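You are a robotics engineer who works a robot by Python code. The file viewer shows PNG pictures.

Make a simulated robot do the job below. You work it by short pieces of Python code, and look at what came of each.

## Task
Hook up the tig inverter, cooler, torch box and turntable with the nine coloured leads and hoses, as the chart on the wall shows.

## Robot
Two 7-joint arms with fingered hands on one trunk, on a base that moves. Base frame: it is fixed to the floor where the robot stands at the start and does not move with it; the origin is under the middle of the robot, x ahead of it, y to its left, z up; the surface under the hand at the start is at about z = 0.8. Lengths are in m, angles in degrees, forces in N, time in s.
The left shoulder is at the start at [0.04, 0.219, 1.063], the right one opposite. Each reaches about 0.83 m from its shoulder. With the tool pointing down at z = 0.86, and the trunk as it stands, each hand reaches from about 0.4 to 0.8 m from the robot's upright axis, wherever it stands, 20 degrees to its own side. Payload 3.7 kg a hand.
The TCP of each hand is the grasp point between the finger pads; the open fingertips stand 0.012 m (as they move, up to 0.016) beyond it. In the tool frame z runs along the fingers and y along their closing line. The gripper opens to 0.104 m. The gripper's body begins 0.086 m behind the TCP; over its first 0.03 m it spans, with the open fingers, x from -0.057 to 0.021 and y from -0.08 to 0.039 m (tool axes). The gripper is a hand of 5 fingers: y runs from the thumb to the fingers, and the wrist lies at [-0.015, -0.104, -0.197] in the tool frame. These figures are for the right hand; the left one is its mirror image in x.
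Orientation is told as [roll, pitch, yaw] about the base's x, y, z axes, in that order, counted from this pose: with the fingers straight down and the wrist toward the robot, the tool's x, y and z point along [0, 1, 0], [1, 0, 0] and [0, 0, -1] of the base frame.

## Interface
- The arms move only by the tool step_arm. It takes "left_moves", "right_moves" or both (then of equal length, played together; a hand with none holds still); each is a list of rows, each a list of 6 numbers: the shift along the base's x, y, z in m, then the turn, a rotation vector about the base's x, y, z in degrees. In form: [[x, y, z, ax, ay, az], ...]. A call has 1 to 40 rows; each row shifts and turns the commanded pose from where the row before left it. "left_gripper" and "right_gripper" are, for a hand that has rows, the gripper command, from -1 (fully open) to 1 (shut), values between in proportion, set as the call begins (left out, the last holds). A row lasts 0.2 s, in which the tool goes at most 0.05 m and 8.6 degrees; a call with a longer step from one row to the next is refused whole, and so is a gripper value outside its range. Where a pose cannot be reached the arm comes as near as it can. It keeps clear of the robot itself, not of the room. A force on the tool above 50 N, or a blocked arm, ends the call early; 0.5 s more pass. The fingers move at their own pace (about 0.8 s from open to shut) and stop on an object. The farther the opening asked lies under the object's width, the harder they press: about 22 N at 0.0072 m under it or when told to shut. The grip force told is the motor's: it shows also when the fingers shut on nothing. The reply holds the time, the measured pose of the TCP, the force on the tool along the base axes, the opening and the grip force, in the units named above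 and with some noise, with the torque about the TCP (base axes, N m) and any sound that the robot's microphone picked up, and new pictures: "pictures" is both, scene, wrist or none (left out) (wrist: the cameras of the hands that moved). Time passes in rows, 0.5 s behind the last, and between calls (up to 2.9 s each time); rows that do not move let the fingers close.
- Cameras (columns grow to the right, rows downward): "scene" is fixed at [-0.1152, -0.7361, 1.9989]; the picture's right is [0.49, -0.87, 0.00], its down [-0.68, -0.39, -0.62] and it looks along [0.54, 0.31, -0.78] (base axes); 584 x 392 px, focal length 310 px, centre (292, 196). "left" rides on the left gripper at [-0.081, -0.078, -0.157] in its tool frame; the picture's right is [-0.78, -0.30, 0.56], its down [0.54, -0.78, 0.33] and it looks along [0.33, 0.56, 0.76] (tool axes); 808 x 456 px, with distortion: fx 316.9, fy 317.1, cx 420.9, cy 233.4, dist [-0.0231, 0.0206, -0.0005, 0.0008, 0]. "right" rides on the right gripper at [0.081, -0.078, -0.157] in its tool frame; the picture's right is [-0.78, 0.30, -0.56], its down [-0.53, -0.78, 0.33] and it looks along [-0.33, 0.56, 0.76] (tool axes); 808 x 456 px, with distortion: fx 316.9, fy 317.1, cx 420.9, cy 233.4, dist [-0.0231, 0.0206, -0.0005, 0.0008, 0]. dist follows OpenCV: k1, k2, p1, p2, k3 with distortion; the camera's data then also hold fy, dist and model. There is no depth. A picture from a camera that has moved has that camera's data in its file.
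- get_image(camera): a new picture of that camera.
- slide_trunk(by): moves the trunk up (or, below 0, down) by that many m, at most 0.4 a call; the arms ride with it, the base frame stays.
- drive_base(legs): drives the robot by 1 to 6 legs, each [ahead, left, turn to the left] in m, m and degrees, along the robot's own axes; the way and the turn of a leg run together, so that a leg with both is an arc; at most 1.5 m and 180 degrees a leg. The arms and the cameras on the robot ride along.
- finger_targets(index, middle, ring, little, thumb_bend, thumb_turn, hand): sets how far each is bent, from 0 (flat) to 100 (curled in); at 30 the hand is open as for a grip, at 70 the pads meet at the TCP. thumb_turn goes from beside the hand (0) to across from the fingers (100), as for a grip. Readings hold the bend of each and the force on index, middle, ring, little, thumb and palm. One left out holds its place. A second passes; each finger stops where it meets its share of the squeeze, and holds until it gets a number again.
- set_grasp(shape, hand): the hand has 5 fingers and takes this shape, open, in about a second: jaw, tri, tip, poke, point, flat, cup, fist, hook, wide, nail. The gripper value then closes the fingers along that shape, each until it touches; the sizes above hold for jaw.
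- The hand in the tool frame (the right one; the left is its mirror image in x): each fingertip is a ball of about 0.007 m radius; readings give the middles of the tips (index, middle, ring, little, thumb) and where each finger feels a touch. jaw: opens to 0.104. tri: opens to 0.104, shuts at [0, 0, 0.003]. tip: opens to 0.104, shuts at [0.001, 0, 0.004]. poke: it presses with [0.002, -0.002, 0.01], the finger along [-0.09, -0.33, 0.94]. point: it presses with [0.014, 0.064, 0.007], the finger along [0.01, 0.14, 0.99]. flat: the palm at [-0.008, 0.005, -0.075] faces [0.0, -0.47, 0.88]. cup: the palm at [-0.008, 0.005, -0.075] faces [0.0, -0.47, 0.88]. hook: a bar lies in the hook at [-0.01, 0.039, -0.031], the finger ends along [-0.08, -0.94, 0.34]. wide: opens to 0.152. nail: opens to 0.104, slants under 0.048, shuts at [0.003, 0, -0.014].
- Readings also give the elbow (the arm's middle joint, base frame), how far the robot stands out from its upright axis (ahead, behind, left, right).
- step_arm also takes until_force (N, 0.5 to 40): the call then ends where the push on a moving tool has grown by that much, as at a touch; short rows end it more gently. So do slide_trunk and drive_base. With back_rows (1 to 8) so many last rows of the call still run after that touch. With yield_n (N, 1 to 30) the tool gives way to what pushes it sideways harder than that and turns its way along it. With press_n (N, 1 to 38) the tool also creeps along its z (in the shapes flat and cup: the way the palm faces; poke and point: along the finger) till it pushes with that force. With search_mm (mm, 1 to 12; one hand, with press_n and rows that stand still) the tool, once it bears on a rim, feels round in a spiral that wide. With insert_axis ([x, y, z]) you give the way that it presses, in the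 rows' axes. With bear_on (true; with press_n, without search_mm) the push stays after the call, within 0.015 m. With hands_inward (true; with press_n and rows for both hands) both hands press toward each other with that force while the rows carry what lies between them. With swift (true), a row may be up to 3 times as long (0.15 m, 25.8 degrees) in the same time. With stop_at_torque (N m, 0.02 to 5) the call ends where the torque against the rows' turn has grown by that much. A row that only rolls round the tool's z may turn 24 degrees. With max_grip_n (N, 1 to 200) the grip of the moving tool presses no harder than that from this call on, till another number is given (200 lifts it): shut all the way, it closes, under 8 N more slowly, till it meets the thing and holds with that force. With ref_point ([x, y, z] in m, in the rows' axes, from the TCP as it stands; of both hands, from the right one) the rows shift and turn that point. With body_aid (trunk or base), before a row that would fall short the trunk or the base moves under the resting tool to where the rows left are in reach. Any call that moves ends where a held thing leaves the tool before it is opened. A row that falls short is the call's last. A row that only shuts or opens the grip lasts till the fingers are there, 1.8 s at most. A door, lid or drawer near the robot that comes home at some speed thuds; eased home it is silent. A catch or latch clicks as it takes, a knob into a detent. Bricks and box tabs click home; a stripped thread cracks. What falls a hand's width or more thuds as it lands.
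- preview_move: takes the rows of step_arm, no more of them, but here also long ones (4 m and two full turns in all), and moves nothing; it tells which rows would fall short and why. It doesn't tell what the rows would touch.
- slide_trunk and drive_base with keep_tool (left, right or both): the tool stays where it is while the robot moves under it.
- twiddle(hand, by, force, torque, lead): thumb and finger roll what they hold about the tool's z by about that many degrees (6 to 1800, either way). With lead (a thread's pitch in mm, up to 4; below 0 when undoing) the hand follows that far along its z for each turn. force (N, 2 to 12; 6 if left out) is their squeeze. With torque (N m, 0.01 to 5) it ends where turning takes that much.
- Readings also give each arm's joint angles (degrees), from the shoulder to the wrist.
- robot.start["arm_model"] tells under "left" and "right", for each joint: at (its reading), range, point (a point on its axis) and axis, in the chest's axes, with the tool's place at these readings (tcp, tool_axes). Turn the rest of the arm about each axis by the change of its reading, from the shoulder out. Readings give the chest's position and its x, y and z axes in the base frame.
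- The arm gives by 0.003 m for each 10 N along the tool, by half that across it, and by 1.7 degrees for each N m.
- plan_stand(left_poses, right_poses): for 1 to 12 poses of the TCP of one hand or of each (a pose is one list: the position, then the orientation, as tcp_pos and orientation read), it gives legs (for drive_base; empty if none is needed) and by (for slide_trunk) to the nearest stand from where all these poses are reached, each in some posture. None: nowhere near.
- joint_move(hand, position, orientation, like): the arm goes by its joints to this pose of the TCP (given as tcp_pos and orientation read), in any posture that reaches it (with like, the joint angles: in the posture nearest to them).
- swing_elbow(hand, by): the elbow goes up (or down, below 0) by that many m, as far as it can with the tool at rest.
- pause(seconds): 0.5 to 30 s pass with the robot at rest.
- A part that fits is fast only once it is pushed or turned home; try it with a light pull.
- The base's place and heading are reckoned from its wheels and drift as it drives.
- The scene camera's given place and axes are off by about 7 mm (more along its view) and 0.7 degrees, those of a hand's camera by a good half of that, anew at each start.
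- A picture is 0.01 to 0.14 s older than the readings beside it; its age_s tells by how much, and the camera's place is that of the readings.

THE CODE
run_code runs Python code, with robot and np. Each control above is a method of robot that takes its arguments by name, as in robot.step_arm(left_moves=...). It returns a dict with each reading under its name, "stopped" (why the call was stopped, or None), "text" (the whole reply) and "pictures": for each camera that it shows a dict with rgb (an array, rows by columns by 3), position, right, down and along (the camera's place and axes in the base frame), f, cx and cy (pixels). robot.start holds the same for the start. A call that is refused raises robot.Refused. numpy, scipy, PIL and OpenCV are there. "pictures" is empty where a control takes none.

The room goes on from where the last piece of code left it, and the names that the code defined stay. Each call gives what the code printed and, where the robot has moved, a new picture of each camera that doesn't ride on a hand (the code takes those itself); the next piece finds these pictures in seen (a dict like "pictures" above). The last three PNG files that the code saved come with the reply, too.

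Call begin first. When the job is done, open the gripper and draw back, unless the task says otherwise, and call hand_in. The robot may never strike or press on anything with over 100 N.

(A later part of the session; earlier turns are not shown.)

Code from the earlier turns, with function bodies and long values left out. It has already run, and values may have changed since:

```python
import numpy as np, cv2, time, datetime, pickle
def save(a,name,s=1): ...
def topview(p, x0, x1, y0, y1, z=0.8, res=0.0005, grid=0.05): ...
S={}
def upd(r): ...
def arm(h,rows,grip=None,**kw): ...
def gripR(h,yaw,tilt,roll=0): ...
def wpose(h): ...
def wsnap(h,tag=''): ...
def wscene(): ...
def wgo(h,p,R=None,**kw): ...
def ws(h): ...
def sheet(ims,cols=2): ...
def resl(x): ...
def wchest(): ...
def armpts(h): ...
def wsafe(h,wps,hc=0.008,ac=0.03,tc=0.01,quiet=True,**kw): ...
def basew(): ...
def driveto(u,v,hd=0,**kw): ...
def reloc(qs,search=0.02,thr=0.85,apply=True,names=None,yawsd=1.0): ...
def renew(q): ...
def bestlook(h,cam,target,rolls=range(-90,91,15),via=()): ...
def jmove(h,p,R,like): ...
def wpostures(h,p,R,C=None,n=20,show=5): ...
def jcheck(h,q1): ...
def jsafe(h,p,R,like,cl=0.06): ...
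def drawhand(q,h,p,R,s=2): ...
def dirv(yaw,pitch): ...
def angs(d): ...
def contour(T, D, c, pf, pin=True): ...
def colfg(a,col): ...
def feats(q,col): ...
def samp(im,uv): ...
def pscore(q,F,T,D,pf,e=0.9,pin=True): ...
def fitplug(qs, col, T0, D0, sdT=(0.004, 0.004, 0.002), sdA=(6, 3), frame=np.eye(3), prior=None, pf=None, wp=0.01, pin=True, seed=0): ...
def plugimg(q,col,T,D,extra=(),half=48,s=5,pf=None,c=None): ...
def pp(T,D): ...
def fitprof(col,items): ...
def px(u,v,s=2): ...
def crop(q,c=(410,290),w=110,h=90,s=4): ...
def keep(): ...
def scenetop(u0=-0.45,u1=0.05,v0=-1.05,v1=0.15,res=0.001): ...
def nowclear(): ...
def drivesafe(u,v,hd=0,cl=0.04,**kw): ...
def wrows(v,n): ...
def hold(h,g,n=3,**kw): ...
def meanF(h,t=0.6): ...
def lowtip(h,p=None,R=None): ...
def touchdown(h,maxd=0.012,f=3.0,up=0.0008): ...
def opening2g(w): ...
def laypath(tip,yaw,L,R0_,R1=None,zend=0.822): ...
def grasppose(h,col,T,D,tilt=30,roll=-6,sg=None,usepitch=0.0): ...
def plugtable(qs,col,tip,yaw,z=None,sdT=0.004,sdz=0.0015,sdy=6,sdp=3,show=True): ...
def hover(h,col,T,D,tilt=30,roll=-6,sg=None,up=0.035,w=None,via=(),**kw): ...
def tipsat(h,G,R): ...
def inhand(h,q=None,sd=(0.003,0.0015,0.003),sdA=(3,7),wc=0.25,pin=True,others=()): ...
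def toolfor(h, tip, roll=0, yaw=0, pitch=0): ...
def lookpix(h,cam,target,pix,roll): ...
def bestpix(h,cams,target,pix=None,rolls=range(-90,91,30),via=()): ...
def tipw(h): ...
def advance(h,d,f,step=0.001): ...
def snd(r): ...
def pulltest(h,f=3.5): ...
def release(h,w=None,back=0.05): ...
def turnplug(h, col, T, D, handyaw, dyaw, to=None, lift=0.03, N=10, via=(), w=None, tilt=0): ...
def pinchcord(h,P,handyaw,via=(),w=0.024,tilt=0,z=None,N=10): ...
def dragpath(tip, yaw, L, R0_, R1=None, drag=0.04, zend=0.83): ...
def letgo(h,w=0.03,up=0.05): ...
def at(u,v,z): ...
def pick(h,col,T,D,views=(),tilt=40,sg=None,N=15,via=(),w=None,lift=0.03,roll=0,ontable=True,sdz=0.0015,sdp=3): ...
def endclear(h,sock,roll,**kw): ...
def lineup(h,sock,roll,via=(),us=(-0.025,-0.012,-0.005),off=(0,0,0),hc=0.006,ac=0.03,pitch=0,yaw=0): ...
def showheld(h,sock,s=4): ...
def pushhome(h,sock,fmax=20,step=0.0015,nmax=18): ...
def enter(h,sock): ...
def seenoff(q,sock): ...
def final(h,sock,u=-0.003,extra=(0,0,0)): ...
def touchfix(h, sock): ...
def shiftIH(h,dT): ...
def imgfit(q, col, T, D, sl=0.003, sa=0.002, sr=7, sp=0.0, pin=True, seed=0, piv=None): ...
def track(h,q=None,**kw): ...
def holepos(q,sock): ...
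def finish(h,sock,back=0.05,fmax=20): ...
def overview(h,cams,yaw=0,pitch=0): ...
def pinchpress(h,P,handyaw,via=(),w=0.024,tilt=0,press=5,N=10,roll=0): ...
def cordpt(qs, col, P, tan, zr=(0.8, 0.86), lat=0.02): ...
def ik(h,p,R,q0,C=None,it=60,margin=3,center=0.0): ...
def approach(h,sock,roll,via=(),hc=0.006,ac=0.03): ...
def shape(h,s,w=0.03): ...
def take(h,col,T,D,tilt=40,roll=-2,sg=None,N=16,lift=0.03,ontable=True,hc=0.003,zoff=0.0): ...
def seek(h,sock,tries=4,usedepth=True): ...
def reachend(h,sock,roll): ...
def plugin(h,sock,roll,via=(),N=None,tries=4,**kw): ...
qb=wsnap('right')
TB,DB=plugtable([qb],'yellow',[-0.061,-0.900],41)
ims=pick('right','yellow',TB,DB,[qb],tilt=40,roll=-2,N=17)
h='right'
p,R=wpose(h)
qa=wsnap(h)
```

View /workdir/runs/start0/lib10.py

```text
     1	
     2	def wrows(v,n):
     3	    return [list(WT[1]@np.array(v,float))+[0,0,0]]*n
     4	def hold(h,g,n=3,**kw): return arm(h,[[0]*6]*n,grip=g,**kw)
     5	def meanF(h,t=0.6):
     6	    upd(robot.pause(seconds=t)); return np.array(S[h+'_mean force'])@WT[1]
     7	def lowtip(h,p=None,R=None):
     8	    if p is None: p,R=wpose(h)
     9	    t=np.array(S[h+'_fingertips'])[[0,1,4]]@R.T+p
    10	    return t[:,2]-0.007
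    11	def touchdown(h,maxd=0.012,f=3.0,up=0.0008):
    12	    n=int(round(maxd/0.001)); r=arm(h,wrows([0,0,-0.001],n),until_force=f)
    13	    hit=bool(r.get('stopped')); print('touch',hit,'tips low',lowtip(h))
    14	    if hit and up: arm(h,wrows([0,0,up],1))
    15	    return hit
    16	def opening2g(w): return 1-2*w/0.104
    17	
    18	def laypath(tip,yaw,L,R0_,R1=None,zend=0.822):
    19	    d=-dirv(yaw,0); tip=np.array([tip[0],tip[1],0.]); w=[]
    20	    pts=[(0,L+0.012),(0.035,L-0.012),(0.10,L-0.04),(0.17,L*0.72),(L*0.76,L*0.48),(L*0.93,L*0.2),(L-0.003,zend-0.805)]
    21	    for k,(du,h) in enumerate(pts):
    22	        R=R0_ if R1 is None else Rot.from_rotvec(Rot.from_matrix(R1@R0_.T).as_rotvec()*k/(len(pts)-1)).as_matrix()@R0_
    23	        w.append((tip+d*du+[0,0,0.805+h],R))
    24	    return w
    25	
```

View /workdir/runs/start0/lib11.py

```text
     1	
     2	SG=dict(hose=0.035,power=0.042,signal=0.031)
     3	def grasppose(h,col,T,D,tilt=30,roll=-6,sg=None,usepitch=0.0):
     4	    yaw,pit=angs(D); sg=sg or SG[KIND[col]]
     5	    R=gripR(h,yaw,tilt+usepitch*pit,roll if h=='right' else -roll)
     6	    c=np.array(T)-np.array(D)*sg
     7	    return c-R@[0,0,0.003],R
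     8	def plugtable(qs,col,tip,yaw,z=None,sdT=0.004,sdz=0.0015,sdy=6,sdp=3,show=True):
     9	    rb=PROF[KIND[col]][2]; T0=np.array([tip[0],tip[1],z or 0.8+rb])
    10	    T,D,s=fitplug(qs,col,T0,dirv(yaw,0),sdT=(sdT,sdT,sdz),sdA=(sdy,sdp))
    11	    if show: print(col,pp(T,D),'score %.2f'%s)
    12	    return T,D
    13	def hover(h,col,T,D,tilt=30,roll=-6,sg=None,up=0.035,w=None,via=(),**kw):
    14	    G,R=grasppose(h,col,T,D,tilt,roll,sg); w=w or 2*PROF[KIND[col]][2]+0.014
    15	    wsafe(h,list(via)+[(G+[0,0,up],R)],grip=opening2g(w),quiet=False,step=0.025,**kw); ws(h)
    16	    return wsnap(h,'hover')
    17	def tipsat(h,G,R): return np.array(S[h+'_fingertips'])[[0,1,4]]@R.T+G
    18	def take(h,col,T,D,tilt=30,roll=-6,sg=None,N=20,lift=0.03,ontable=True,hc=0.004,zoff=0.0):
    19	    G,R=grasppose(h,col,T,D,tilt,roll,sg)
    20	    low=lowtip(h,G,R).min()
    21	    if ontable: G[2]+=0.8075-low
    22	    else: G[2]+=max(zoff,0.8075-low)
    23	    wsafe(h,[(G+[0,0,0.012],R),(G,R)],step=0.008,tc=-1,hc=hc)
    24	    if ontable: touchdown(h,0.011,f=2.5,up=0.0005)
    25	    qa=wsnap(h,'pregrasp')
    26	    hold(h,1,4,max_grip_n=N); ws(h); print('tips',np.array(S[h+'_fingertips'])[[0,1,4]].tolist())
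    27	    p,R=wpose(h); IH[h]=dict(col=col,T=R.T@(T-p),D=R.T@D)
    28	    if lift: wgo(h,p+[0,0,lift],R,step=0.008); ws(h)
    29	    return qa
    30	IH={}
    31	def inhand(h,q=None,sd=(0.003,0.0015,0.003),sdA=(3,7),wc=0.25,pin=True,others=()):
    32	    q=q or wsnap(h,'inhand'); p,R=q['wtcp']; I=IH[h]; col=I['col']; pf=PROF[KIND[col]]
    33	    T0=p+R@I['T']; D0=R@I['D']; tips=q['tips'][[0,1,4]]@R.T+p
    34	    yv=R[:,1]-D0*(R[:,1]@D0); yv=unit(yv); fr=np.array([D0,yv,np.cross(D0,yv)]).T
    35	    def prior(T,D):
    36	        c=0; ds=[]
    37	        for t in tips:
    38	            s=((T-t)*D).sum(1); d=np.linalg.norm(T-D*s[:,None]-t,axis=1)
    39	            r=np.interp(s,[pf[0]+pf[3],pf[0]+pf[3]+pf[4]],[pf[2],pf[5]]); ds.append(d-r-0.0048)
    40	        ds=np.array(ds); w=(np.array(S[h+'_finger forces'])[[0,1,4]]>0.8)*1.0
    41	        return 0.02*wc*4*((ds/0.001)**2*w[:,None]).sum(0).clip(0,30)
    42	    T,D,s=fitplug([q]+list(others),col,T0,D0,sdT=sd,sdA=sdA,frame=fr,prior=prior,wp=0.004,pin=pin)
    43	    dT=R.T@(T-T0); I['T']=R.T@(T-p); I['D']=R.T@D
    44	    gaps=[float(np.linalg.norm(np.cross(T-t,D))*1e3) for t in tips]; ss=[float((T-t)@D*1e3) for t in tips]
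    45	    print('inhand',I['T'].round(4),'tilt %.1f skew %.1f'%(np.degrees(np.arctan2(I['D'][2],abs(I['D'][0]))),np.degrees(np.arcsin(I['D'][1]))),'moved mm',(dT*1e3).round(1),'score %.2f'%s,'gaps',np.round(gaps,1),'s',np.round(ss,1),'| world',pp(T,D))
    46	    return q,T,D
    47	def toolfor(h,tip,roll=0,yaw=0,pitch=0):
    48	    # hand pose that puts the held plug's tip there; roll 0 = closing line level
    49	    I=IH[h]; d=I['D']; y=unit(np.array([0,1,0.])-d*d[1]); A=np.array([d,y,np.cross(d,y)]).T
    50	    sg=-1 if h=='right' else 1
    51	    B=Rz(yaw)@Ry(-pitch)@Rx(roll)@np.array([[1,0,0],[0,sg,0],[0,0,sg]]).T
    52	    R=B@A.T; return np.array(tip)-R@I['T'],R
    53	
    54	def tipw(h):
    55	    p,R=wpose(h); return p+R@IH[h]['T']
    56	def advance(h,d,f,step=0.001):
    57	    n=max(1,int(round(abs(d)/step))); r=arm(h,wrows([d/n,0,0],n),until_force=f); snd(r); return bool(r.get('stopped'))
    58	def snd(r):
    59	    for l in r['text'].split('\n'):
    60	        if any(w in l.lower() for w in('sound','click','heard','thud','search','felt','sank','sink','snap','crept')): print('  >>',l)
    61	
    62	def pulltest(h,f=3.5):
    63	    out=[]
    64	    for k in range(14):
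    65	        F0=np.array(S[h+'_mean force'])@WT[1] if out else np.array([-9,0,0])
    66	        r=arm(h,wrows([-0.003 if F0[0]<-7 else -0.0012,0,0],1)+[[0]*6]*2); snd(r); F=np.array(S[h+'_mean force'])@WT[1]
    67	        out.append((round(float(tipw(h)[0]*1e3),1),round(float(F[0]),1)))
    68	        if F[0]>f or r.get('stopped') or (F[0]>-2 and len(out)>5 and out[-4][1]>-2 and F[0]<1): break
    69	    print('pull (u mm, N)',out); ok=out[-1][1]>f
    70	    if ok: arm(h,wrows([0.0015,0,0],1))
    71	    return ok
    72	def release(h,w=None,back=0.05):
    73	    w=w or 2*PROF[KIND[IH[h]['col']]][2]+0.011
    74	    r=hold(h,opening2g(w),3); snd(r); p,R=wpose(h)
    75	    r=wpath(h,[(p-R[:,2]*0.02+[-0.004,0,0],R),(p-R[:,2]*back+[-0.02,0,0],R)],step=0.01); snd(r)
    76	
```

View /workdir/runs/start0/lib12.py

```text
     1	
     2	def turnplug(h,col,T,D,handyaw,dyaw,to=None,lift=0.03,N=10,via=(),w=None,tilt=0):
     3	    # upright pinch at the middle of the body, lift, turn, set down
     4	    pf=PROF[KIND[col]]; c=T-D*(pf[0]+pf[3]*0.62); R=gripR(h,handyaw,tilt); G=np.array([c[0],c[1],max(0.8185,c[2]+0.008)])
     5	    wsafe(h,list(via)+[(G+[0,0,0.035],R)],grip=opening2g(w or 2*pf[2]+0.012),quiet=False,step=0.025)
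     6	    wsafe(h,[(G,R)],step=0.01,tc=-1); touchdown(h,0.012,f=2.5,up=0); hold(h,1,4,max_grip_n=N); ws(h)
     7	    p,_=wpose(h); to=p[:2] if to is None else np.array(to)
     8	    wgo(h,p+[0,0,lift],R,step=0.01)
     9	    n=int(np.ceil(abs(dyaw)/45)) or 1
    10	    wsafe(h,[(np.r_[p[:2]+(to-p[:2])*k/n,p[2]+lift],gripR(h,handyaw+dyaw*k/n,tilt)) for k in range(1,n+1)],step=0.015,ang=6,quiet=False)
    11	    q=wsnap(h); p2,R2=wpose(h)
    12	    wgo(h,np.r_[p2[:2],0.821],R2,step=0.008); touchdown(h,0.012,f=2.5,up=0)
    13	    hold(h,opening2g(2*pf[2]+0.010),3); p2,R2=wpose(h); wgo(h,p2+[0,0,0.05],R2,step=0.015)
    14	    Q=Rz(dyaw); return np.r_[to,T[2]]+Q@((T-c)*[1,1,0]),Q@D
    15	
    16	def pinchcord(h,P,handyaw,via=(),w=0.024,tilt=0,z=None,N=10):
    17	    R=gripR(h,handyaw,tilt); G=np.array([P[0],P[1],0.819 if z is None else z+0.004])
    18	    wsafe(h,list(via)+[(G+[0,0,0.035],R)],grip=opening2g(w),quiet=False,step=0.03)
    19	    wsafe(h,[(G,R)],step=0.01,tc=-1)
    20	    if z is None: touchdown(h,0.012,f=2.5,up=0.0005)
    21	    qa=wsnap(h); r=hold(h,1,4,max_grip_n=N); ws(h); return qa
    22	def dragpath(tip,yaw,L,R0_,R1=None,drag=0.04,zend=0.83):
    23	    # like laypath, but the plug is always being dragged, so that it trails; it ends with its tip at tip
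    24	    d=-dirv(yaw,0); t0=np.array([tip[0],tip[1],0.])-d*drag; w=[]; n=7
    25	    for k in range(n):
    26	        f=k/(n-1); hh=(L+0.008)*(1-f**1.35)+(zend-0.805)*f**1.35
    27	        du=np.sqrt(max(L*L-hh*hh,0))*0.92+0.08*L*f+drag*f if k else 0
    28	        R=R0_ if R1 is None else Rot.from_rotvec(Rot.from_matrix(R1@R0_.T).as_rotvec()*f).as_matrix()@R0_
    29	        w.append((t0+d*du+[0,0,0.805+hh],R))
    30	    return w
    31	def letgo(h,w=0.03,up=0.05):
    32	    hold(h,opening2g(w),3); p,R=wpose(h); wgo(h,p+[0,0,up],R,step=0.017)
    33	
    34	def pinchpress(h,P,handyaw,via=(),w=0.024,tilt=0,press=5,N=10,roll=0):
    35	    R=gripR(h,handyaw,tilt,roll); G=np.array([P[0],P[1],0.819])
    36	    wsafe(h,list(via)+[(G+[0,0,0.035],R)],grip=opening2g(w),quiet=False,step=0.03)
    37	    wsafe(h,[(G,R)],step=0.01,tc=-1); touchdown(h,0.012,f=3,up=0)
    38	    arm(h,[[0]*6]*4,press_n=press); print('pressed',lowtip(h)); qa=wsnap(h)
    39	    arm(h,[[0]*6]*5,grip=1,max_grip_n=N,press_n=press); ws(h); print(S[h+'_fingertips']); return qa
    40	
```

View /workdir/runs/start0/lib13.py

```text
     1	
     2	def pick(h,col,T,D,views=(),tilt=40,sg=None,N=15,via=(),w=None,lift=0.03,roll=0,ontable=True,sdz=0.0015,sdp=3):
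     3	    sg=sg or SG[KIND[col]]
     4	    qh=hover(h,col,T,D,tilt=tilt,roll=roll,sg=sg,via=via,w=w)
     5	    T,D,s=fitplug([qh]+list(views),col,T,D,sdT=(0.002,0.002,sdz),sdA=(3,sdp)); print('refit',pp(T,D),'%.2f'%s)
     6	    im0=plugimg(qh,col,T,D,half=56,s=4)
     7	    qa=take(h,col,T,D,tilt=tilt,roll=roll,sg=sg,N=N,lift=lift,ontable=ontable)
     8	    q,T2,D2=inhand(h,sdA=(6,9))
     9	    return [im0,plugimg(qa,col,T,D,half=56,s=4),plugimg(q,col,T2,D2,half=56,s=4)]
    10	def endclear(h,sock,roll,**kw):
    11	    pf=PROF[KIND[IH[h]['col']]]; tp,tR=toolfor(h,SW[sock]+[pf[0]+0.002,0,0],roll=roll,**kw)
    12	    return clear(handspheres(h,tp,tR))
    13	def lineup(h,sock,roll,via=(),us=(-0.025,-0.012,-0.005),off=(0,0,0),hc=0.006,ac=0.03,pitch=0,yaw=0):
    14	    col=IH[h]['col']; ims=[]
    15	    for k,u in enumerate(us):
    16	        tp,tR=toolfor(h,SW[sock]+[u,0,0]+off,roll=roll,pitch=pitch,yaw=yaw)
    17	        wsafe(h,(list(via) if k==0 else [])+[(tp,tR)],step=0.012 if k==0 else 0.005,ang=4,quiet=k>0,hc=hc,ac=ac)
    18	        q,T,D=inhand(h,sd=(0.002,0.0015,0.003),sdA=(5,6) if k==0 else (3,4)); ims.append(plugimg(q,col,T,D,extra=[SW[sock]],half=56,s=4))
    19	        print('   tip off mm',((T-SW[sock])*1e3).round(1),'end clearance',endclear(h,sock,roll,pitch=pitch,yaw=yaw))
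    20	    return ims
    21	def showheld(h,sock,s=4):
    22	    q=wsnap(h); p,R=q['wtcp']; I=IH[h]; return plugimg(q,I['col'],p+R@I['T'],R@I['D'],extra=[SW[sock]],half=56,s=s)
    23	def pushhome(h,sock,fmax=20,step=0.0015,nmax=18):
    24	    lp=PROF[KIND[IH[h]['col']]][0]; out=[]; snapd=False; after=0
    25	    for k in range(nmax):
    26	        r=arm(h,wrows([step,0,0],1)+[[0]*6]*2); F=np.array(S[h+'_mean force'])@WT[1]; u=tipw(h)[0]
    27	        hd=[l for l in r['text'].split('\n') if l.startswith('heard')]
    28	        out.append((round(float(u*1e3),1),round(float(F[0]),1))+tuple(hd))
    29	        if hd and any(w in hd[0] for w in('snap','click')): snapd=True
    30	        if snapd:
    31	            after+=1
    32	            if after>1 or F[0]<-9: break
    33	        if F[0]<-fmax or r.get('stopped') or u>lp+0.009: break
    34	    print('push',out,'side',F[1:].round(1)); return snapd
    35	def enter(h,sock):
    36	    lp=PROF[KIND[IH[h]['col']]][0]; u0=tipw(h)[0]
    37	    hit=advance(h,min(0.0085,lp-0.001)-u0,3.0); F=meanF(h,0.5); u=tipw(h)[0]
    38	    print('enter: stopped',hit,'tip u %.1f mm'%(u*1e3),'F',F.round(1)); return u
    39	DONE={}
    40	
    41	def seenoff(q,sock):
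    42	    f=findring(q,SW[sock],0,search=0.007)
    43	    if not f or f['sc']<0.55: print('   ring not seen',f and round(f['sc'],2)); return np.zeros(3)
    44	    r=unit(SW[sock]-q['position']); d=f['X']-SW[sock]; d=d-r*(d@r)
    45	    print('   ring %.2f off mm'%f['sc'],(d*1e3).round(1)); return d
    46	def final(h,sock,u=-0.003,extra=(0,0,0)):
    47	    q,T,D=inhand(h,sd=(0.0015,0.001,0.002),sdA=(2,3)); d=seenoff(q,sock)
    48	    e=SW[sock]+d+[u,0,0]+extra-T; print('   correct mm',(e*1e3).round(1))
    49	    if np.linalg.norm(e)<0.012: arm(h,wrows(e/2,2))
    50	    q,T,D=inhand(h,sd=(0.001,0.001,0.001),sdA=(1.5,2)); d=seenoff(q,sock); print('   left mm',((T-SW[sock]-d)*1e3).round(1))
    51	    return plugimg(q,IH[h]['col'],T,D,extra=[SW[sock]],half=56,s=4)
    52	
    53	def touchfix(h,sock):
    54	    # the tip bears on the panel: its ray meets the panel at its true place
    55	    q,T,D=inhand(h,sd=(0.0015,0.001,0.002),sdA=(2,3)); f=findring(q,SW[sock],0,search=0.007)
    56	    C=f['X'] if f and f['sc']>0.5 else SW[sock]
    57	    r=unit(T-q['position']); X=T+r*(0-T[0])/r[0]; off=X-C; print('   on panel off mm',(off*1e3).round(1),'grazing %.2f'%r[0],'ring',f and round(f['sc'],2))
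    58	    return off,r
    59	def shiftIH(h,dT):
    60	    I=IH[h]; p,R=wpose(h); tp=np.array(S[h+'_fingertips']); m=(tp[0]+tp[4])/2; s=(I['T']-m)@I['D']; c=I['T']-I['D']*s
    61	    I['T']=I['T']+R.T@dT; I['D']=unit(I['T']-c)
    62	
```

View /workdir/runs/start0/lib14.py

```text
     1	
     2	def imgfit(q,col,T,D,sl=0.003,sa=0.002,sr=7,sp=0.0,pin=True,seed=0,piv=None):
     3	    # only what the picture shows: shift along and across, turn in the picture (and, with sp, lean toward the camera)
     4	    pf=PROF[KIND[col]]; piv=piv or pf[0]+pf[3]*0.7; M=T-D*piv; r=unit(M-q['position']); n=unit(np.cross(D,r)); m=np.cross(n,D)
     5	    F=feats(q,col); rng=np.random.default_rng(seed); sd=np.array([sl,sa,sr,max(sp,1e-3)]); mu=np.zeros(4); C=np.diag(sd**2)
     6	    def un(X):
     7	        Dn=D+np.tan(np.radians(X[:,2:3]))*n+np.tan(np.radians(X[:,3:4]))*m; Dn/=np.linalg.norm(Dn,axis=1)[:,None]
     8	        return M+X[:,0:1]*n+X[:,1:2]*D+Dn*piv,Dn
     9	    for it in range(13):
    10	        X=rng.multivariate_normal(mu,C,1500 if it<3 else 300); Tn,Dn=un(X); e=[2.5,2.0,1.5,1.2][it] if it<4 else 0.9
    11	        s0=pscore(q,F,Tn,Dn,pf,e,pin); s=s0-((X/sd)**2*[0.003,0.003,0.003,0.012]).sum(1)
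    12	        i=np.argsort(-s)[:(50 if it<3 else 25)]; mu=X[i].mean(0); C=np.cov(X[i].T)*1.8+np.diag((sd*0.01)**2)
    13	    Tn,Dn=un(mu[None]); return Tn[0],Dn[0],float(s0[i].mean())
    14	def track(h,q=None,**kw):
    15	    q=q or wsnap(h); p,R=q['wtcp']; I=IH[h]; T0=p+R@I['T']; tp=q['tips']; piv=float((I['T']-(tp[0]+tp[4])/2)@I['D'])
    16	    T,D,s=imgfit(q,I['col'],T0,R@I['D'],piv=piv,**kw); I['T']=R.T@(T-p); I['D']=R.T@D
    17	    return q,T,D,s,np.linalg.norm(T-T0)
    18	def holepos(q,sock):
    19	    f=findring(q,SW[sock],0,search=0.007)
    20	    if not f or f['sc']<0.55: return SW[sock].copy(),0
    21	    r=unit(SW[sock]-q['position']); d=f['X']-SW[sock]; d=d-r*(d@r)
    22	    return (SW[sock]+d,f['sc']) if np.linalg.norm(d)<0.003 else (SW[sock].copy(),0)
    23	def seek(h,sock,tries=4,usedepth=True):
    24	    col=IH[h]['col']; pf=PROF[KIND[col]]; ims=[]
    25	    for k in range(tries):
    26	        for j in range(3):
    27	            q,T,D,s,mv=track(h); H,sc=holepos(q,sock); e=H+[-0.003,0,0]-T
    28	            print('  try %d: off mm'%k,((T-H)*1e3).round(1),'yaw %.1f pitch %.1f'%angs(D),'fit %.2f moved %.1f ring %.2f'%(s,mv*1e3,sc))
    29	            if np.linalg.norm(e[1:])<0.0007 and abs(e[0])<0.0025: break
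    30	            if np.linalg.norm(e)>0.016 or s<0.3: print('  far off'); ims.append(plugimg(q,col,T,D,extra=[H],half=48,s=4)); return False,ims
    31	            arm(h,wrows(e/2,2))
    32	        ims.append(plugimg(q,col,T,D,extra=[H],half=48,s=4))
    33	        du=H[0]; hit=advance(h,min(0.010,pf[0]-0.001)+du-tipw(h)[0],3.0); F=meanF(h,0.5); u=tipw(h)[0]-du
    34	        if hit and u<0.0055:
    35	            u1=u; r=arm(h,wrows([0.0015,0,0],2)+[[0]*6]*2); F2=np.array(S[h+'_mean force'])@WT[1]; u=tipw(h)[0]-du
    36	            print('  stopped at u %.1f F %.1f; 3 mm more: u %.1f F %.1f'%(u1*1e3,F[0],u*1e3,F2[0]))
    37	            if u-u1>0.0018 and F2[0]>-4.5 or u>0.0065: return True,ims
    38	            arm(h,wrows([-0.003,0,0],1))
    39	        else:
    40	            print('  in: u %.1f'%(u*1e3),'F',F.round(1)); return True,ims
    41	        q,T,D,s,mv=track(h); H,sc=holepos(q,sock); r=unit(T-q['position']); ims.append(plugimg(q,col,T,D,extra=[H],half=48,s=4))
    42	        t=(H[0]-T[0])/r[0] if r[0]>0.2 and usedepth else 0; t=float(np.clip(t,-0.006,0.006))
    43	        print('  touch: off mm',((T+r*t-H)*1e3).round(1),'depth fix %.1f'%(t*1e3),'grazing %.2f'%r[0],'fit %.2f'%s)
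    44	        shiftIH(h,r*t); arm(h,wrows([-0.002,0,0],2))
    45	    return False,ims
    46	
    47	def finish(h,sock,back=0.05,fmax=20):
    48	    ok=pushhome(h,sock,fmax=fmax); im=showheld(h,sock,s=3)
    49	    if not ok: print('NO SNAP'); return False,im
    50	    if not pulltest(h): print('PULL FAILED'); return False,im
    51	    DONE[sock]=IH[h]['col']; release(h,back=back); print('DONE',len(DONE),sock); return True,im
    52	
    53	def approach(h,sock,roll,via=(),hc=0.006,ac=0.03):
    54	    col=IH[h]['col']; ims=[]
    55	    for k,u in enumerate((-0.022,-0.008)):
    56	        tp,tR=toolfor(h,SW[sock]+[u,0,0],roll=roll)
    57	        wsafe(h,(list(via) if k==0 else [])+[(tp,tR)],step=0.012 if k==0 else 0.005,ang=4,quiet=k>0,hc=hc,ac=ac)
    58	        q,T,D,s,mv=track(h,sl=0.004,sa=0.003,sr=9)
    59	        q,T,D=inhand(h,q,sd=(0.001,0.001,0.002),sdA=(3,4))
    60	        q,T,D,s,mv=track(h,q,sl=0.001,sa=0.001,sr=2)
    61	        e=endclear(h,sock,roll); print('   tip off mm',((T-SW[sock])*1e3).round(1),'fit %.2f'%s,'end clearance',e)
    62	        if k==0: ims.append(plugimg(q,col,T,D,extra=[SW[sock]],half=48,s=4))
    63	    if e[0]<0.003: raise RuntimeError('no room at the end: %s'%(e,))
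    64	    tp,tR=toolfor(h,SW[sock]+[-0.005,0,0],roll=roll); wgo(h,tp,tR,step=0.004,ang=3)
    65	    return ims
    66	def plugin(h,sock,roll,via=(),N=22,tries=4,**kw):
    67	    ims=approach(h,sock,roll,via,**kw); ok,i2=seek(h,sock,tries); ims+=i2; ws(h)
    68	    if ok:
    69	        hold(h,1,2,max_grip_n=N); ws(h)
    70	        ok,im=finish(h,sock,fmax=24); ims.append(im)
    71	    save(sheet(ims[-5:],5),'a.png'); return ok
    72	
```

```python
h='right'
ws(h); print(S['right_fingertips'], S['right_shape'])
p,R=wpose(h); wgo(h,p+[0,0,0.03],R,step=0.01)
q=wsnap(h); save(q['rgb'],'a.png',2)
save(wscene()['rgb'],'b.png',3)
save(scenetop(),'c.png',1.5)
print(S['text'])
```

```text
right w [-0.0889 -0.9233  0.8154] F [0.5 0.1 3.1] T [0.04, 0.03, 0.01] open 0.0308 ff [0.0, 0.0, 0.1, 0.0, 2.8, 0.1] q [18, 28, 7, 70, 30, -39, 46] elb [-0.549 -0.84   0.954]
[[0.0001, 0.0223, 0.0041], [-0.0074, -0.004, -0.047], [-0.025, -0.0073, -0.056], [-0.0364, -0.0081, -0.063], [0.0, -0.023, 0.0029]] tip
clock: 899.9
left_tcp_pos: [0.3485, -0.0939, 1.3288]
left_orientation: [-32.5, 10.3, 13.5]
left_ft_force: [-0.5, -0.7, 0.2]
left_mean force: [-0.11, 0.03, -0.26]
left_ft_torque: [0.0, 0.0, -0.01]
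left_opening: 0.036
left_finger_force: 0.1
left_shape: tri
left_bend: [56.0, 56.0, 95.0, 96.0, 56.0, 100.0]
left_finger forces: [0.0, 0.1, 0.0, 0.0, 0.0, 0.0]
left_fingertips: [[-0.0093, 0.0249, 0.0046], [0.008, 0.0246, 0.0033], [0.0253, -0.0065, -0.055], [0.0363, -0.0081, -0.0616], [-0.0005, -0.0261, 0.0038]]
left_joint angles: [23.0, 130.1, 0.4, 100.8, -36.1, 67.9, -140.4]
left_elbow: [-0.0298, 0.0548, 1.4126]
right_tcp_pos: [0.5283, -0.9044, 0.8417]
right_orientation: [40.4, -2.1, -54.6]
right_ft_force: [0.7, -0.5, 0.4]
right_mean force: [0.04, -0.02, 0.14]
right_ft_torque: [0.02, 0.03, 0.06]
right_opening: 0.0308
right_finger_force: 0.1
right_shape: tip
right_bend: [58.0, 93.0, 95.0, 96.0, 59.0, 100.0]
right_finger forces: [0.0, 0.0, 0.0, 0.1, 0.1, 0.0]
right_fingertips: [[0.0001, 0.0223, 0.0041], [-0.0074, -0.004, -0.047], [-0.025, -0.0073, -0.056], [-0.0364, -0.0081, -0.063], [0.0, -0.023, 0.0029]]
right_joint angles: [17.7, 29.1, 8.0, 74.9, 28.9, -43.8, 48.0]
right_elbow: [0.0761, -0.7955, 0.9573]
trunk travel left (down, up): [-0.451, 0.021]
robot x, y, heading: [-0.0399, -0.4134, -4.1]
stands out: [0.63, 0.307, 0.533, 0.535]
chest position: [-0.0389, -0.4082, 1.213]
chest axes: [[0.9974, -0.0724, -0.001], [0.0724, 0.9974, -0.0002], [0.001, 0.0001, 1.0]]
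hardest press of base, trunk or arm so far: 58 N
stops so far: 1
at 900 s; hardest press of base, trunk or arm so far: 58 N; pictures: scene, a.png, b.png, c.png
```

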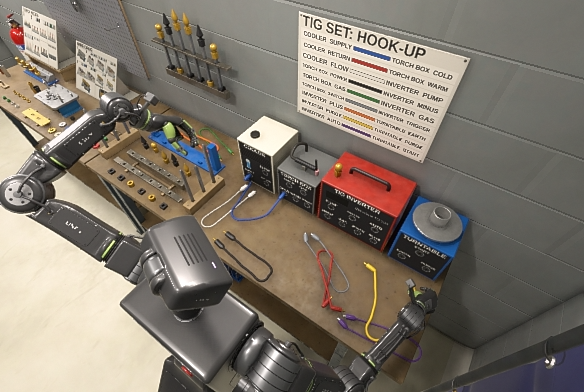

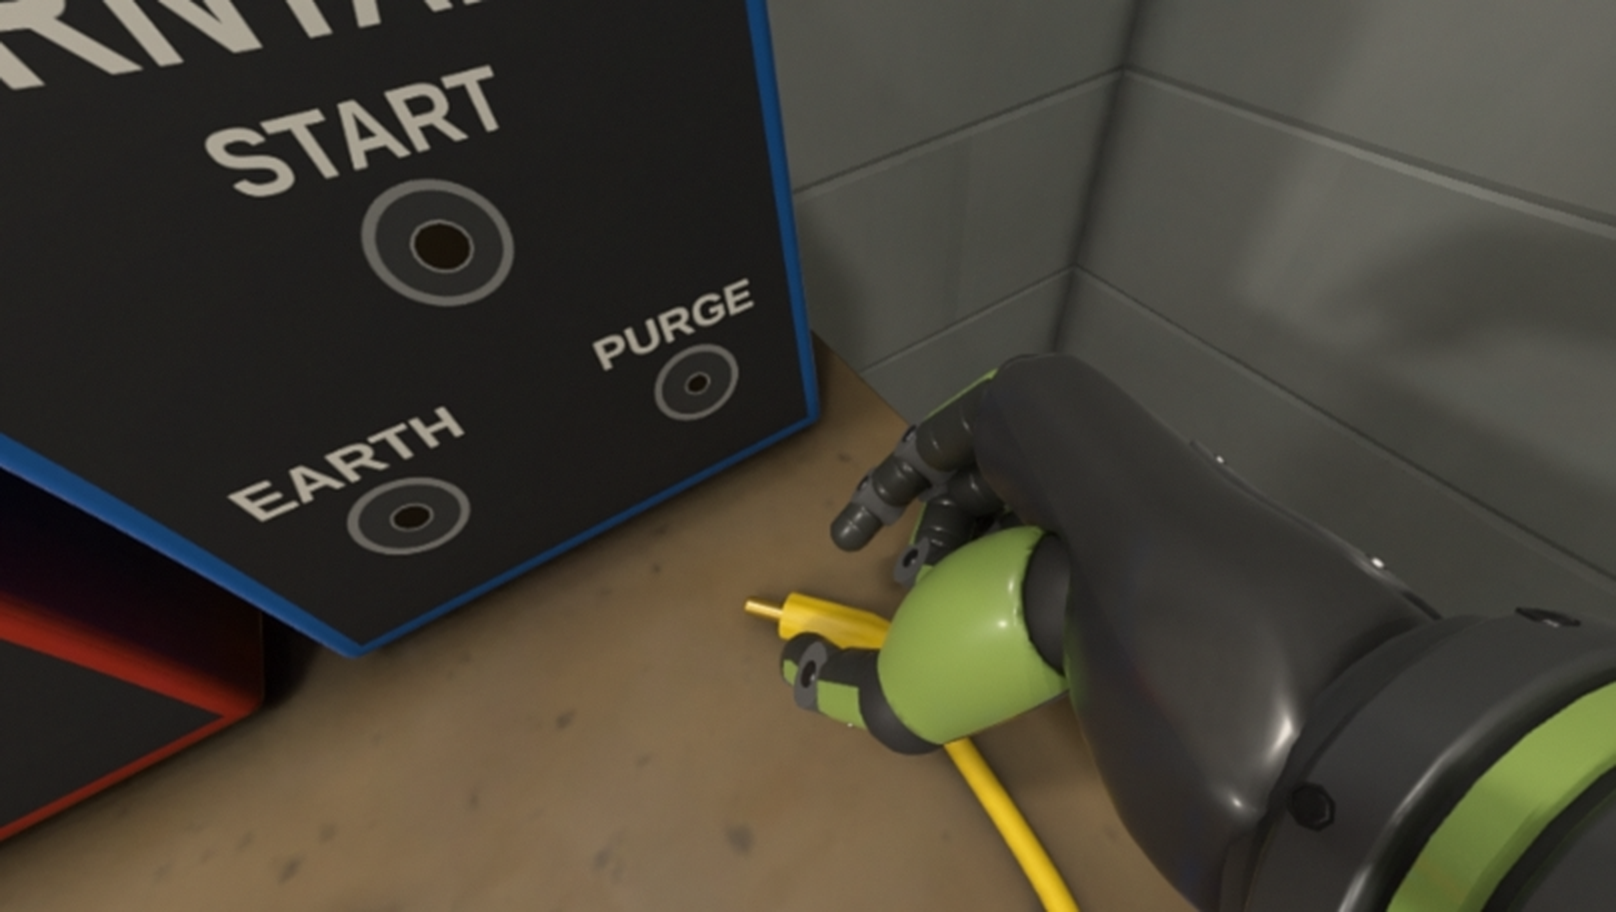

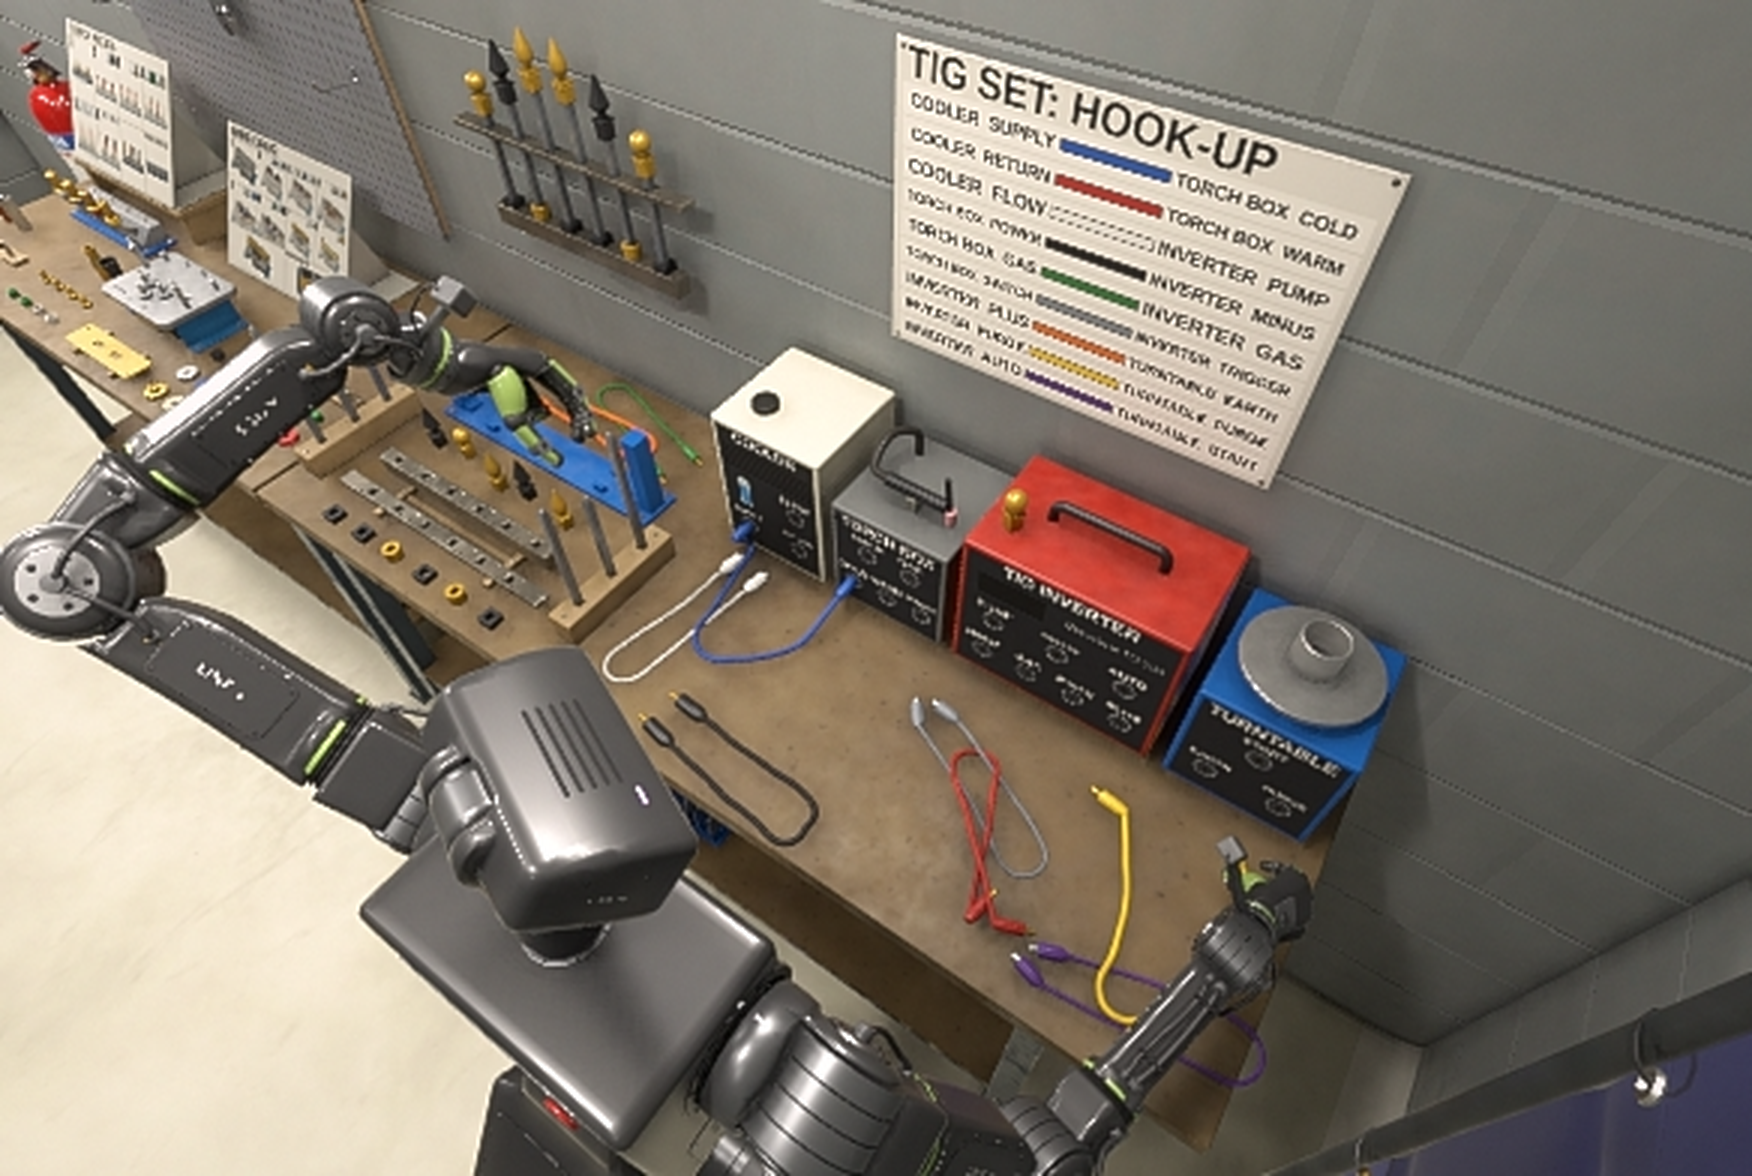

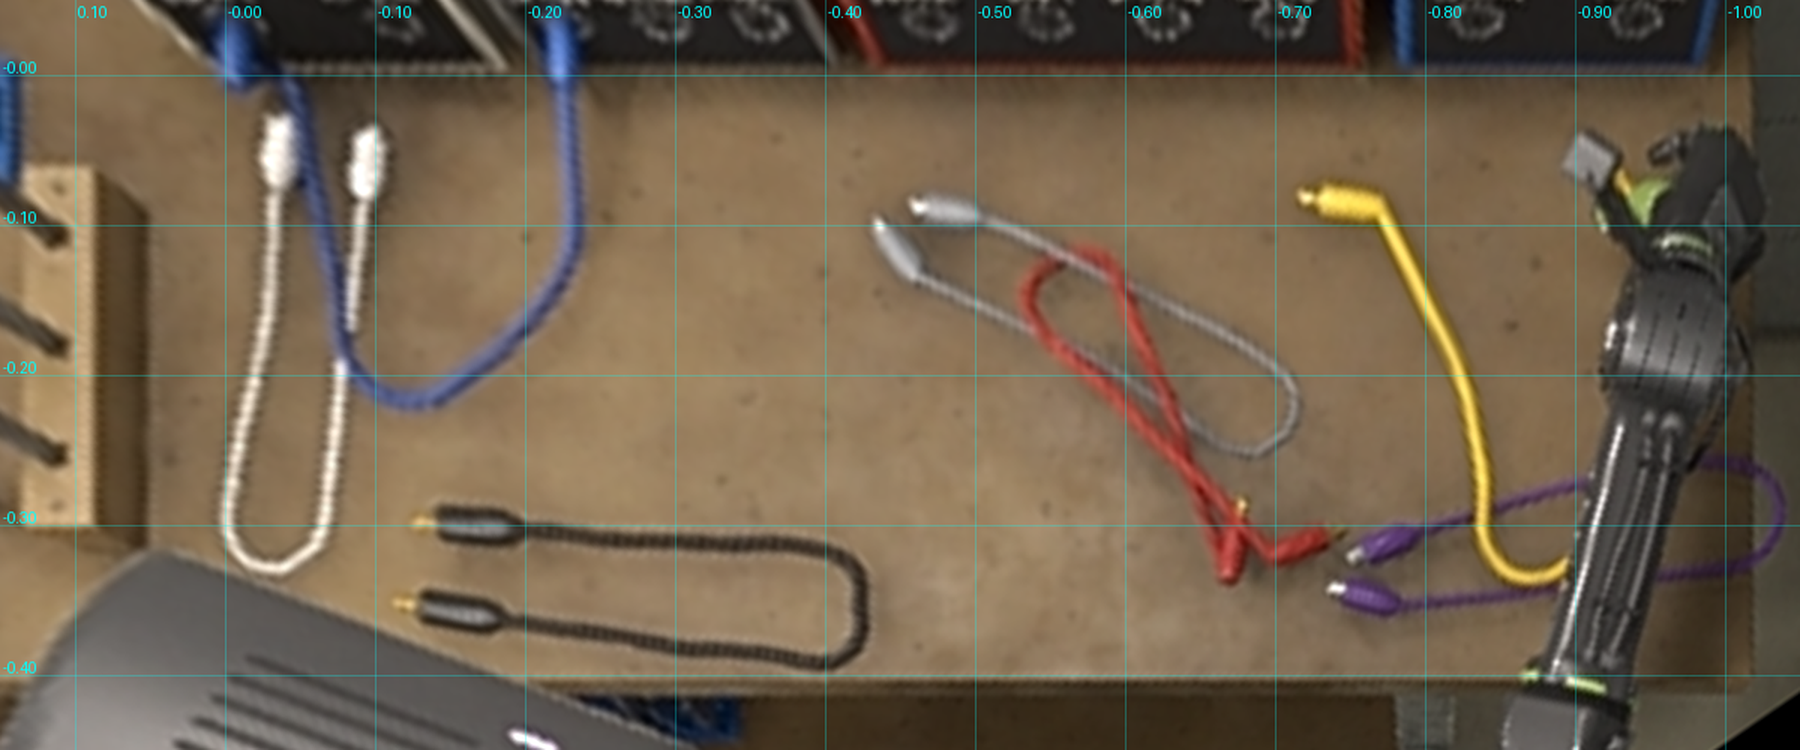

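```python
h='right'
T,D=plugtable([q],'yellow',TB[:2],angs(DB)[0],sdz=0.0003,sdp=1)
save(plugimg(q,'yellow',T,D,half=56,s=5),'a.png')
G,R=grasppose(h,'yellow',T,D,36,4,0.030)
low=lowtip(h,G,R)[[0,2]]; print(low); G[2]+=0.8095-low.min()
wsafe(h,[(G+[0,0,0.02],R),(G,R)],step=0.008,tc=-1,hc=0.003)
touchdown(h,0.011,f=2.5,up=0)
def touches(h):
    print({k:v for k,v in S.items() if k.startswith(h) and ('touch' in k or 'finger forces' in k or 'mean' in k)})
hold(h,opening2g(0.031),2); touches(h); print(lowtip(h))
for k in range(2):
    arm(h,wrows([0,0,-0.001],1)+[[0]*6]*2); touches(h); print(lowtip(h))
q2=wsnap(h); save(plugimg(q2,'yellow',T,D,half=56,s=5),'b.png')
```

```text
yellow tip [-0.0596 -0.9004  0.8081] yaw 39.7 pitch 0.1 score 0.75
[0.7986 0.8027]
STOPPED: stopped in row 11 (right hand): the force on the tool changed by as much as was asked; the commanded pose now lies on the row's line, as far along as the tool got
touch True tips low [0.8039 0.8418 0.8072]
{'right_finger forces': [1.4, 0.2, 0.1, 0.1, 0.0, 0.0], 'right_mean force': [-0.06, 0.17, 1.19], 'right_touch': [[-0.0049, 0.0245, 0.0115], None, None, None, None]}
[0.8025 0.8414 0.8069]
{'right_finger forces': [1.8, 0.1, 0.0, 0.0, 0.0, 0.0], 'right_mean force': [-0.34, -0.64, 1.78], 'right_touch': [[-0.0058, 0.0234, 0.0106], None, None, None, None]}
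[0.8047 0.8419 0.8074]
{'right_finger forces': [3.3, 0.1, 0.0, 0.1, 0.0, 0.0], 'right_mean force': [-0.77, -0.53, 3.5], 'right_touch': [[-0.0052, 0.0233, 0.0108], None, None, None, None]}
[0.8032 0.8416 0.8071]
at 907 s; hardest press of base, trunk or arm so far: 58 N; pictures: scene, a.png, b.png
```

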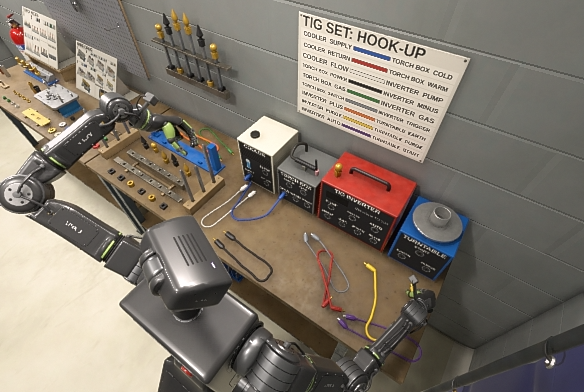

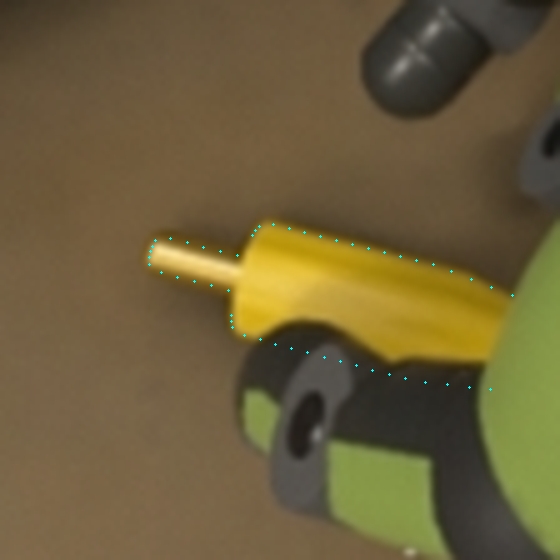

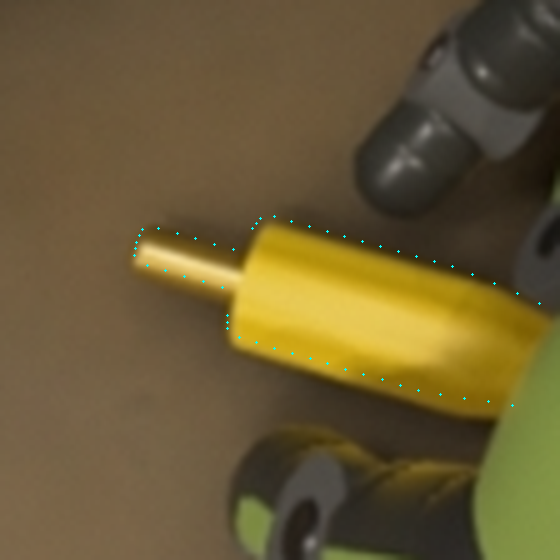

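```python
h='right'
p,R=wpose(h); wgo(h,p+[0,0,0.04],R,step=0.01)
upd(robot.set_grasp(shape='nail',hand=h)); ims=[]
for w in (0.045,0.030,0.020,0.010):
    hold(h,opening2g(w),3); print(w,S[h+'_opening'],S[h+'_bend'],np.array(S[h+'_fingertips'])[[0,1,4]].tolist())
    ims.append(crop(wsnap(h),c=(440,290),w=100,h=100,s=3))
save(sheet(ims,4),'a.png',0.8)
```

```text
0.045 0.0442 [61.0, 93.0, 95.0, 96.0, 40.0, 100.0] [[0.0013, 0.0306, -0.0141], [-0.0098, -0.004, -0.0474], [0.0009, -0.03, -0.0153]]
0.03 0.0303 [70.0, 93.0, 95.0, 96.0, 50.0, 100.0] [[0.002, 0.0215, -0.0138], [-0.0098, -0.004, -0.0474], [0.0016, -0.0227, -0.015]]
0.02 0.02 [72.0, 93.0, 95.0, 96.0, 50.0, 100.0] [[0.0031, 0.018, -0.0139], [-0.0098, -0.004, -0.0474], [0.0026, -0.0178, -0.0155]]
0.01 0.0107 [74.0, 93.0, 95.0, 96.0, 50.0, 100.0] [[0.0031, 0.0135, -0.013], [-0.0098, -0.004, -0.0474], [0.0032, -0.0132, -0.015]]
at 918 s; hardest press of base, trunk or arm so far: 58 N; pictures: scene, a.png
```

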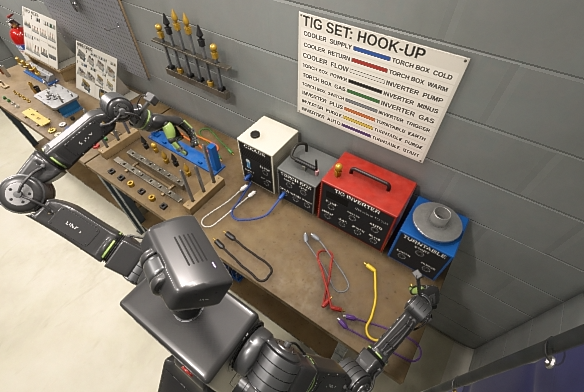

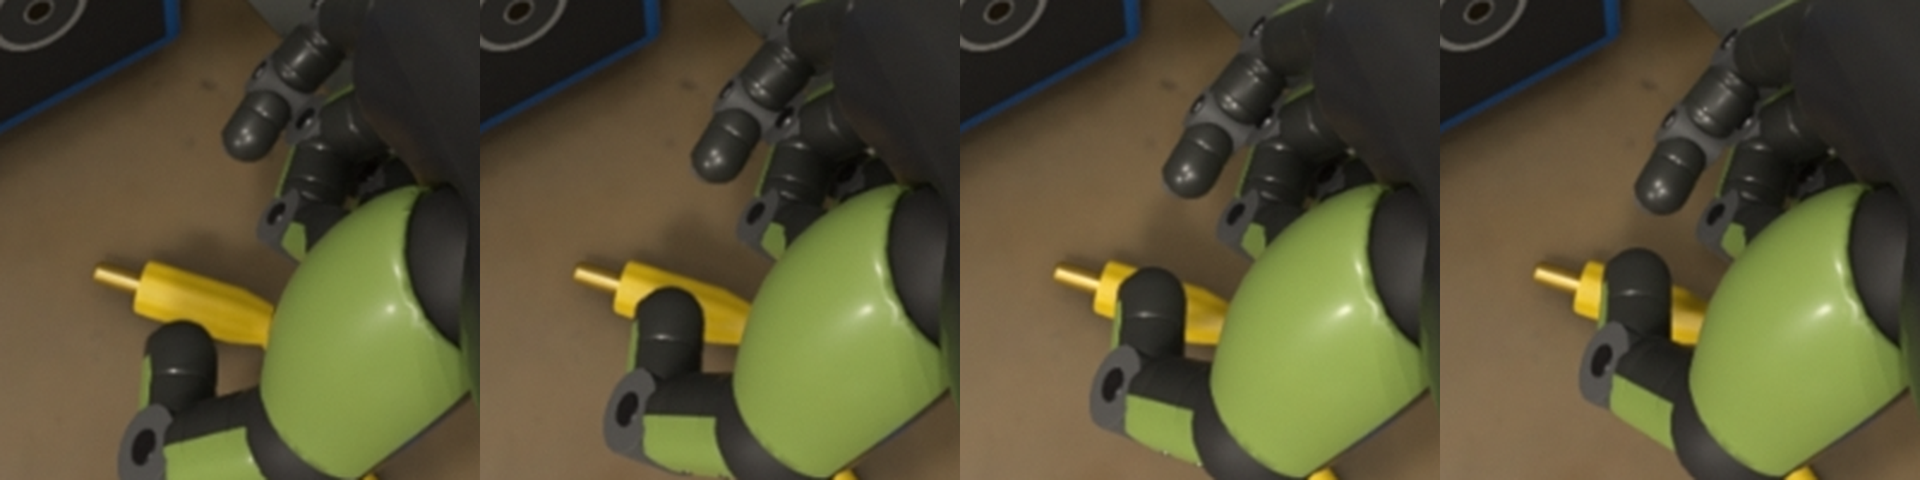

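```python
h='right'
shape(h,'tip',0.028)
T,D=plugtable([q,q2],'yellow',T[:2],angs(D)[0],sdz=0.001,sdp=1)
G,R=grasppose(h,'yellow',T,D,35,0.5,0.029)
low=lowtip(h,G,R)[[0,2]]; print(low); G[2]+=0.8085-low.min()
wsafe(h,[(G+[0,0,0.015],R),(G,R)],step=0.008,tc=-1,hc=0.003)
touchdown(h,0.011,f=2.5,up=0)
hold(h,opening2g(0.028),2); touches(h); print(lowtip(h))
for k in range(2):
    arm(h,wrows([0,0,-0.001],1)+[[0]*6]*2); touches(h); print(lowtip(h))
ims=[plugimg(wsnap(h),'yellow',T,D,half=56,s=4)]
hold(h,1,4,max_grip_n=16); ws(h); touches(h); print(lowtip(h),np.array(S[h+'_fingertips'])[[0,4]].tolist())
ims.append(plugimg(wsnap(h),'yellow',T,D,half=56,s=4)); save(sheet(ims,2),'a.png')
```

```text
yellow tip [-0.061  -0.8998  0.8087] yaw 39.6 pitch 0.1 score 0.70
[0.8015 0.8031]
STOPPED: stopped in row 8 (right hand): the force on the tool changed by as much as was asked; the commanded pose now lies on the row's line, as far along as the tool got
touch True tips low [0.8036 0.8395 0.8049]
{'right_finger forces': [0.0, 0.1, 0.1, 0.0, 0.7, 0.1], 'right_mean force': [-0.1, -0.32, 0.67], 'right_touch': [None, None, None, None, [-0.0063, -0.0239, 0.0122]]}
[0.8038 0.8397 0.8051]
{'right_finger forces': [0.4, 0.1, 0.1, 0.0, 1.5, 0.0], 'right_mean force': [0.41, 0.4, 1.9], 'right_touch': [[-0.0046, 0.0214, 0.0113], None, None, None, [-0.0054, -0.0228, 0.0116]]}
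[0.8036 0.8395 0.8045]
STOPPED: stopped in row 2 (right hand): the held thing left the tool; the commanded pose is now the measured one
{'right_finger forces': [0.5, 0.1, 0.0, 0.0, 0.8, 0.1], 'right_mean force': [0.41, 0.4, 1.9], 'right_touch': [[-0.0048, 0.0209, 0.0111], None, None, None, [-0.0051, -0.0234, 0.0108]]}
[0.8023 0.8388 0.8025]
right w [-0.0869 -0.92    0.8126] F [ 0.  -0.2  0.1] T [0.0, 0.03, 0.03] open 0.0146 ff [6.2, 0.0, 0.0, 0.0, 6.8, 0.0] q [21, 28, 5, 69, 25, -46, 48] elb [-0.532 -0.84   0.96 ]
{'right_finger forces': [6.2, 0.0, 0.0, 0.0, 6.8, 0.0], 'right_mean force': [-0.31, 0.27, 1.68], 'right_touch': [[0.0005, 0.0075, 0.0025], None, None, None, [-0.0005, -0.0076, 0.0039]]}
[0.8037 0.8437 0.8043] [[0.0011, 0.0129, 0.003], [0.0011, -0.0129, 0.0024]]
at 929 s; hardest press of base, trunk or arm so far: 58 N; pictures: scene, a.png
```

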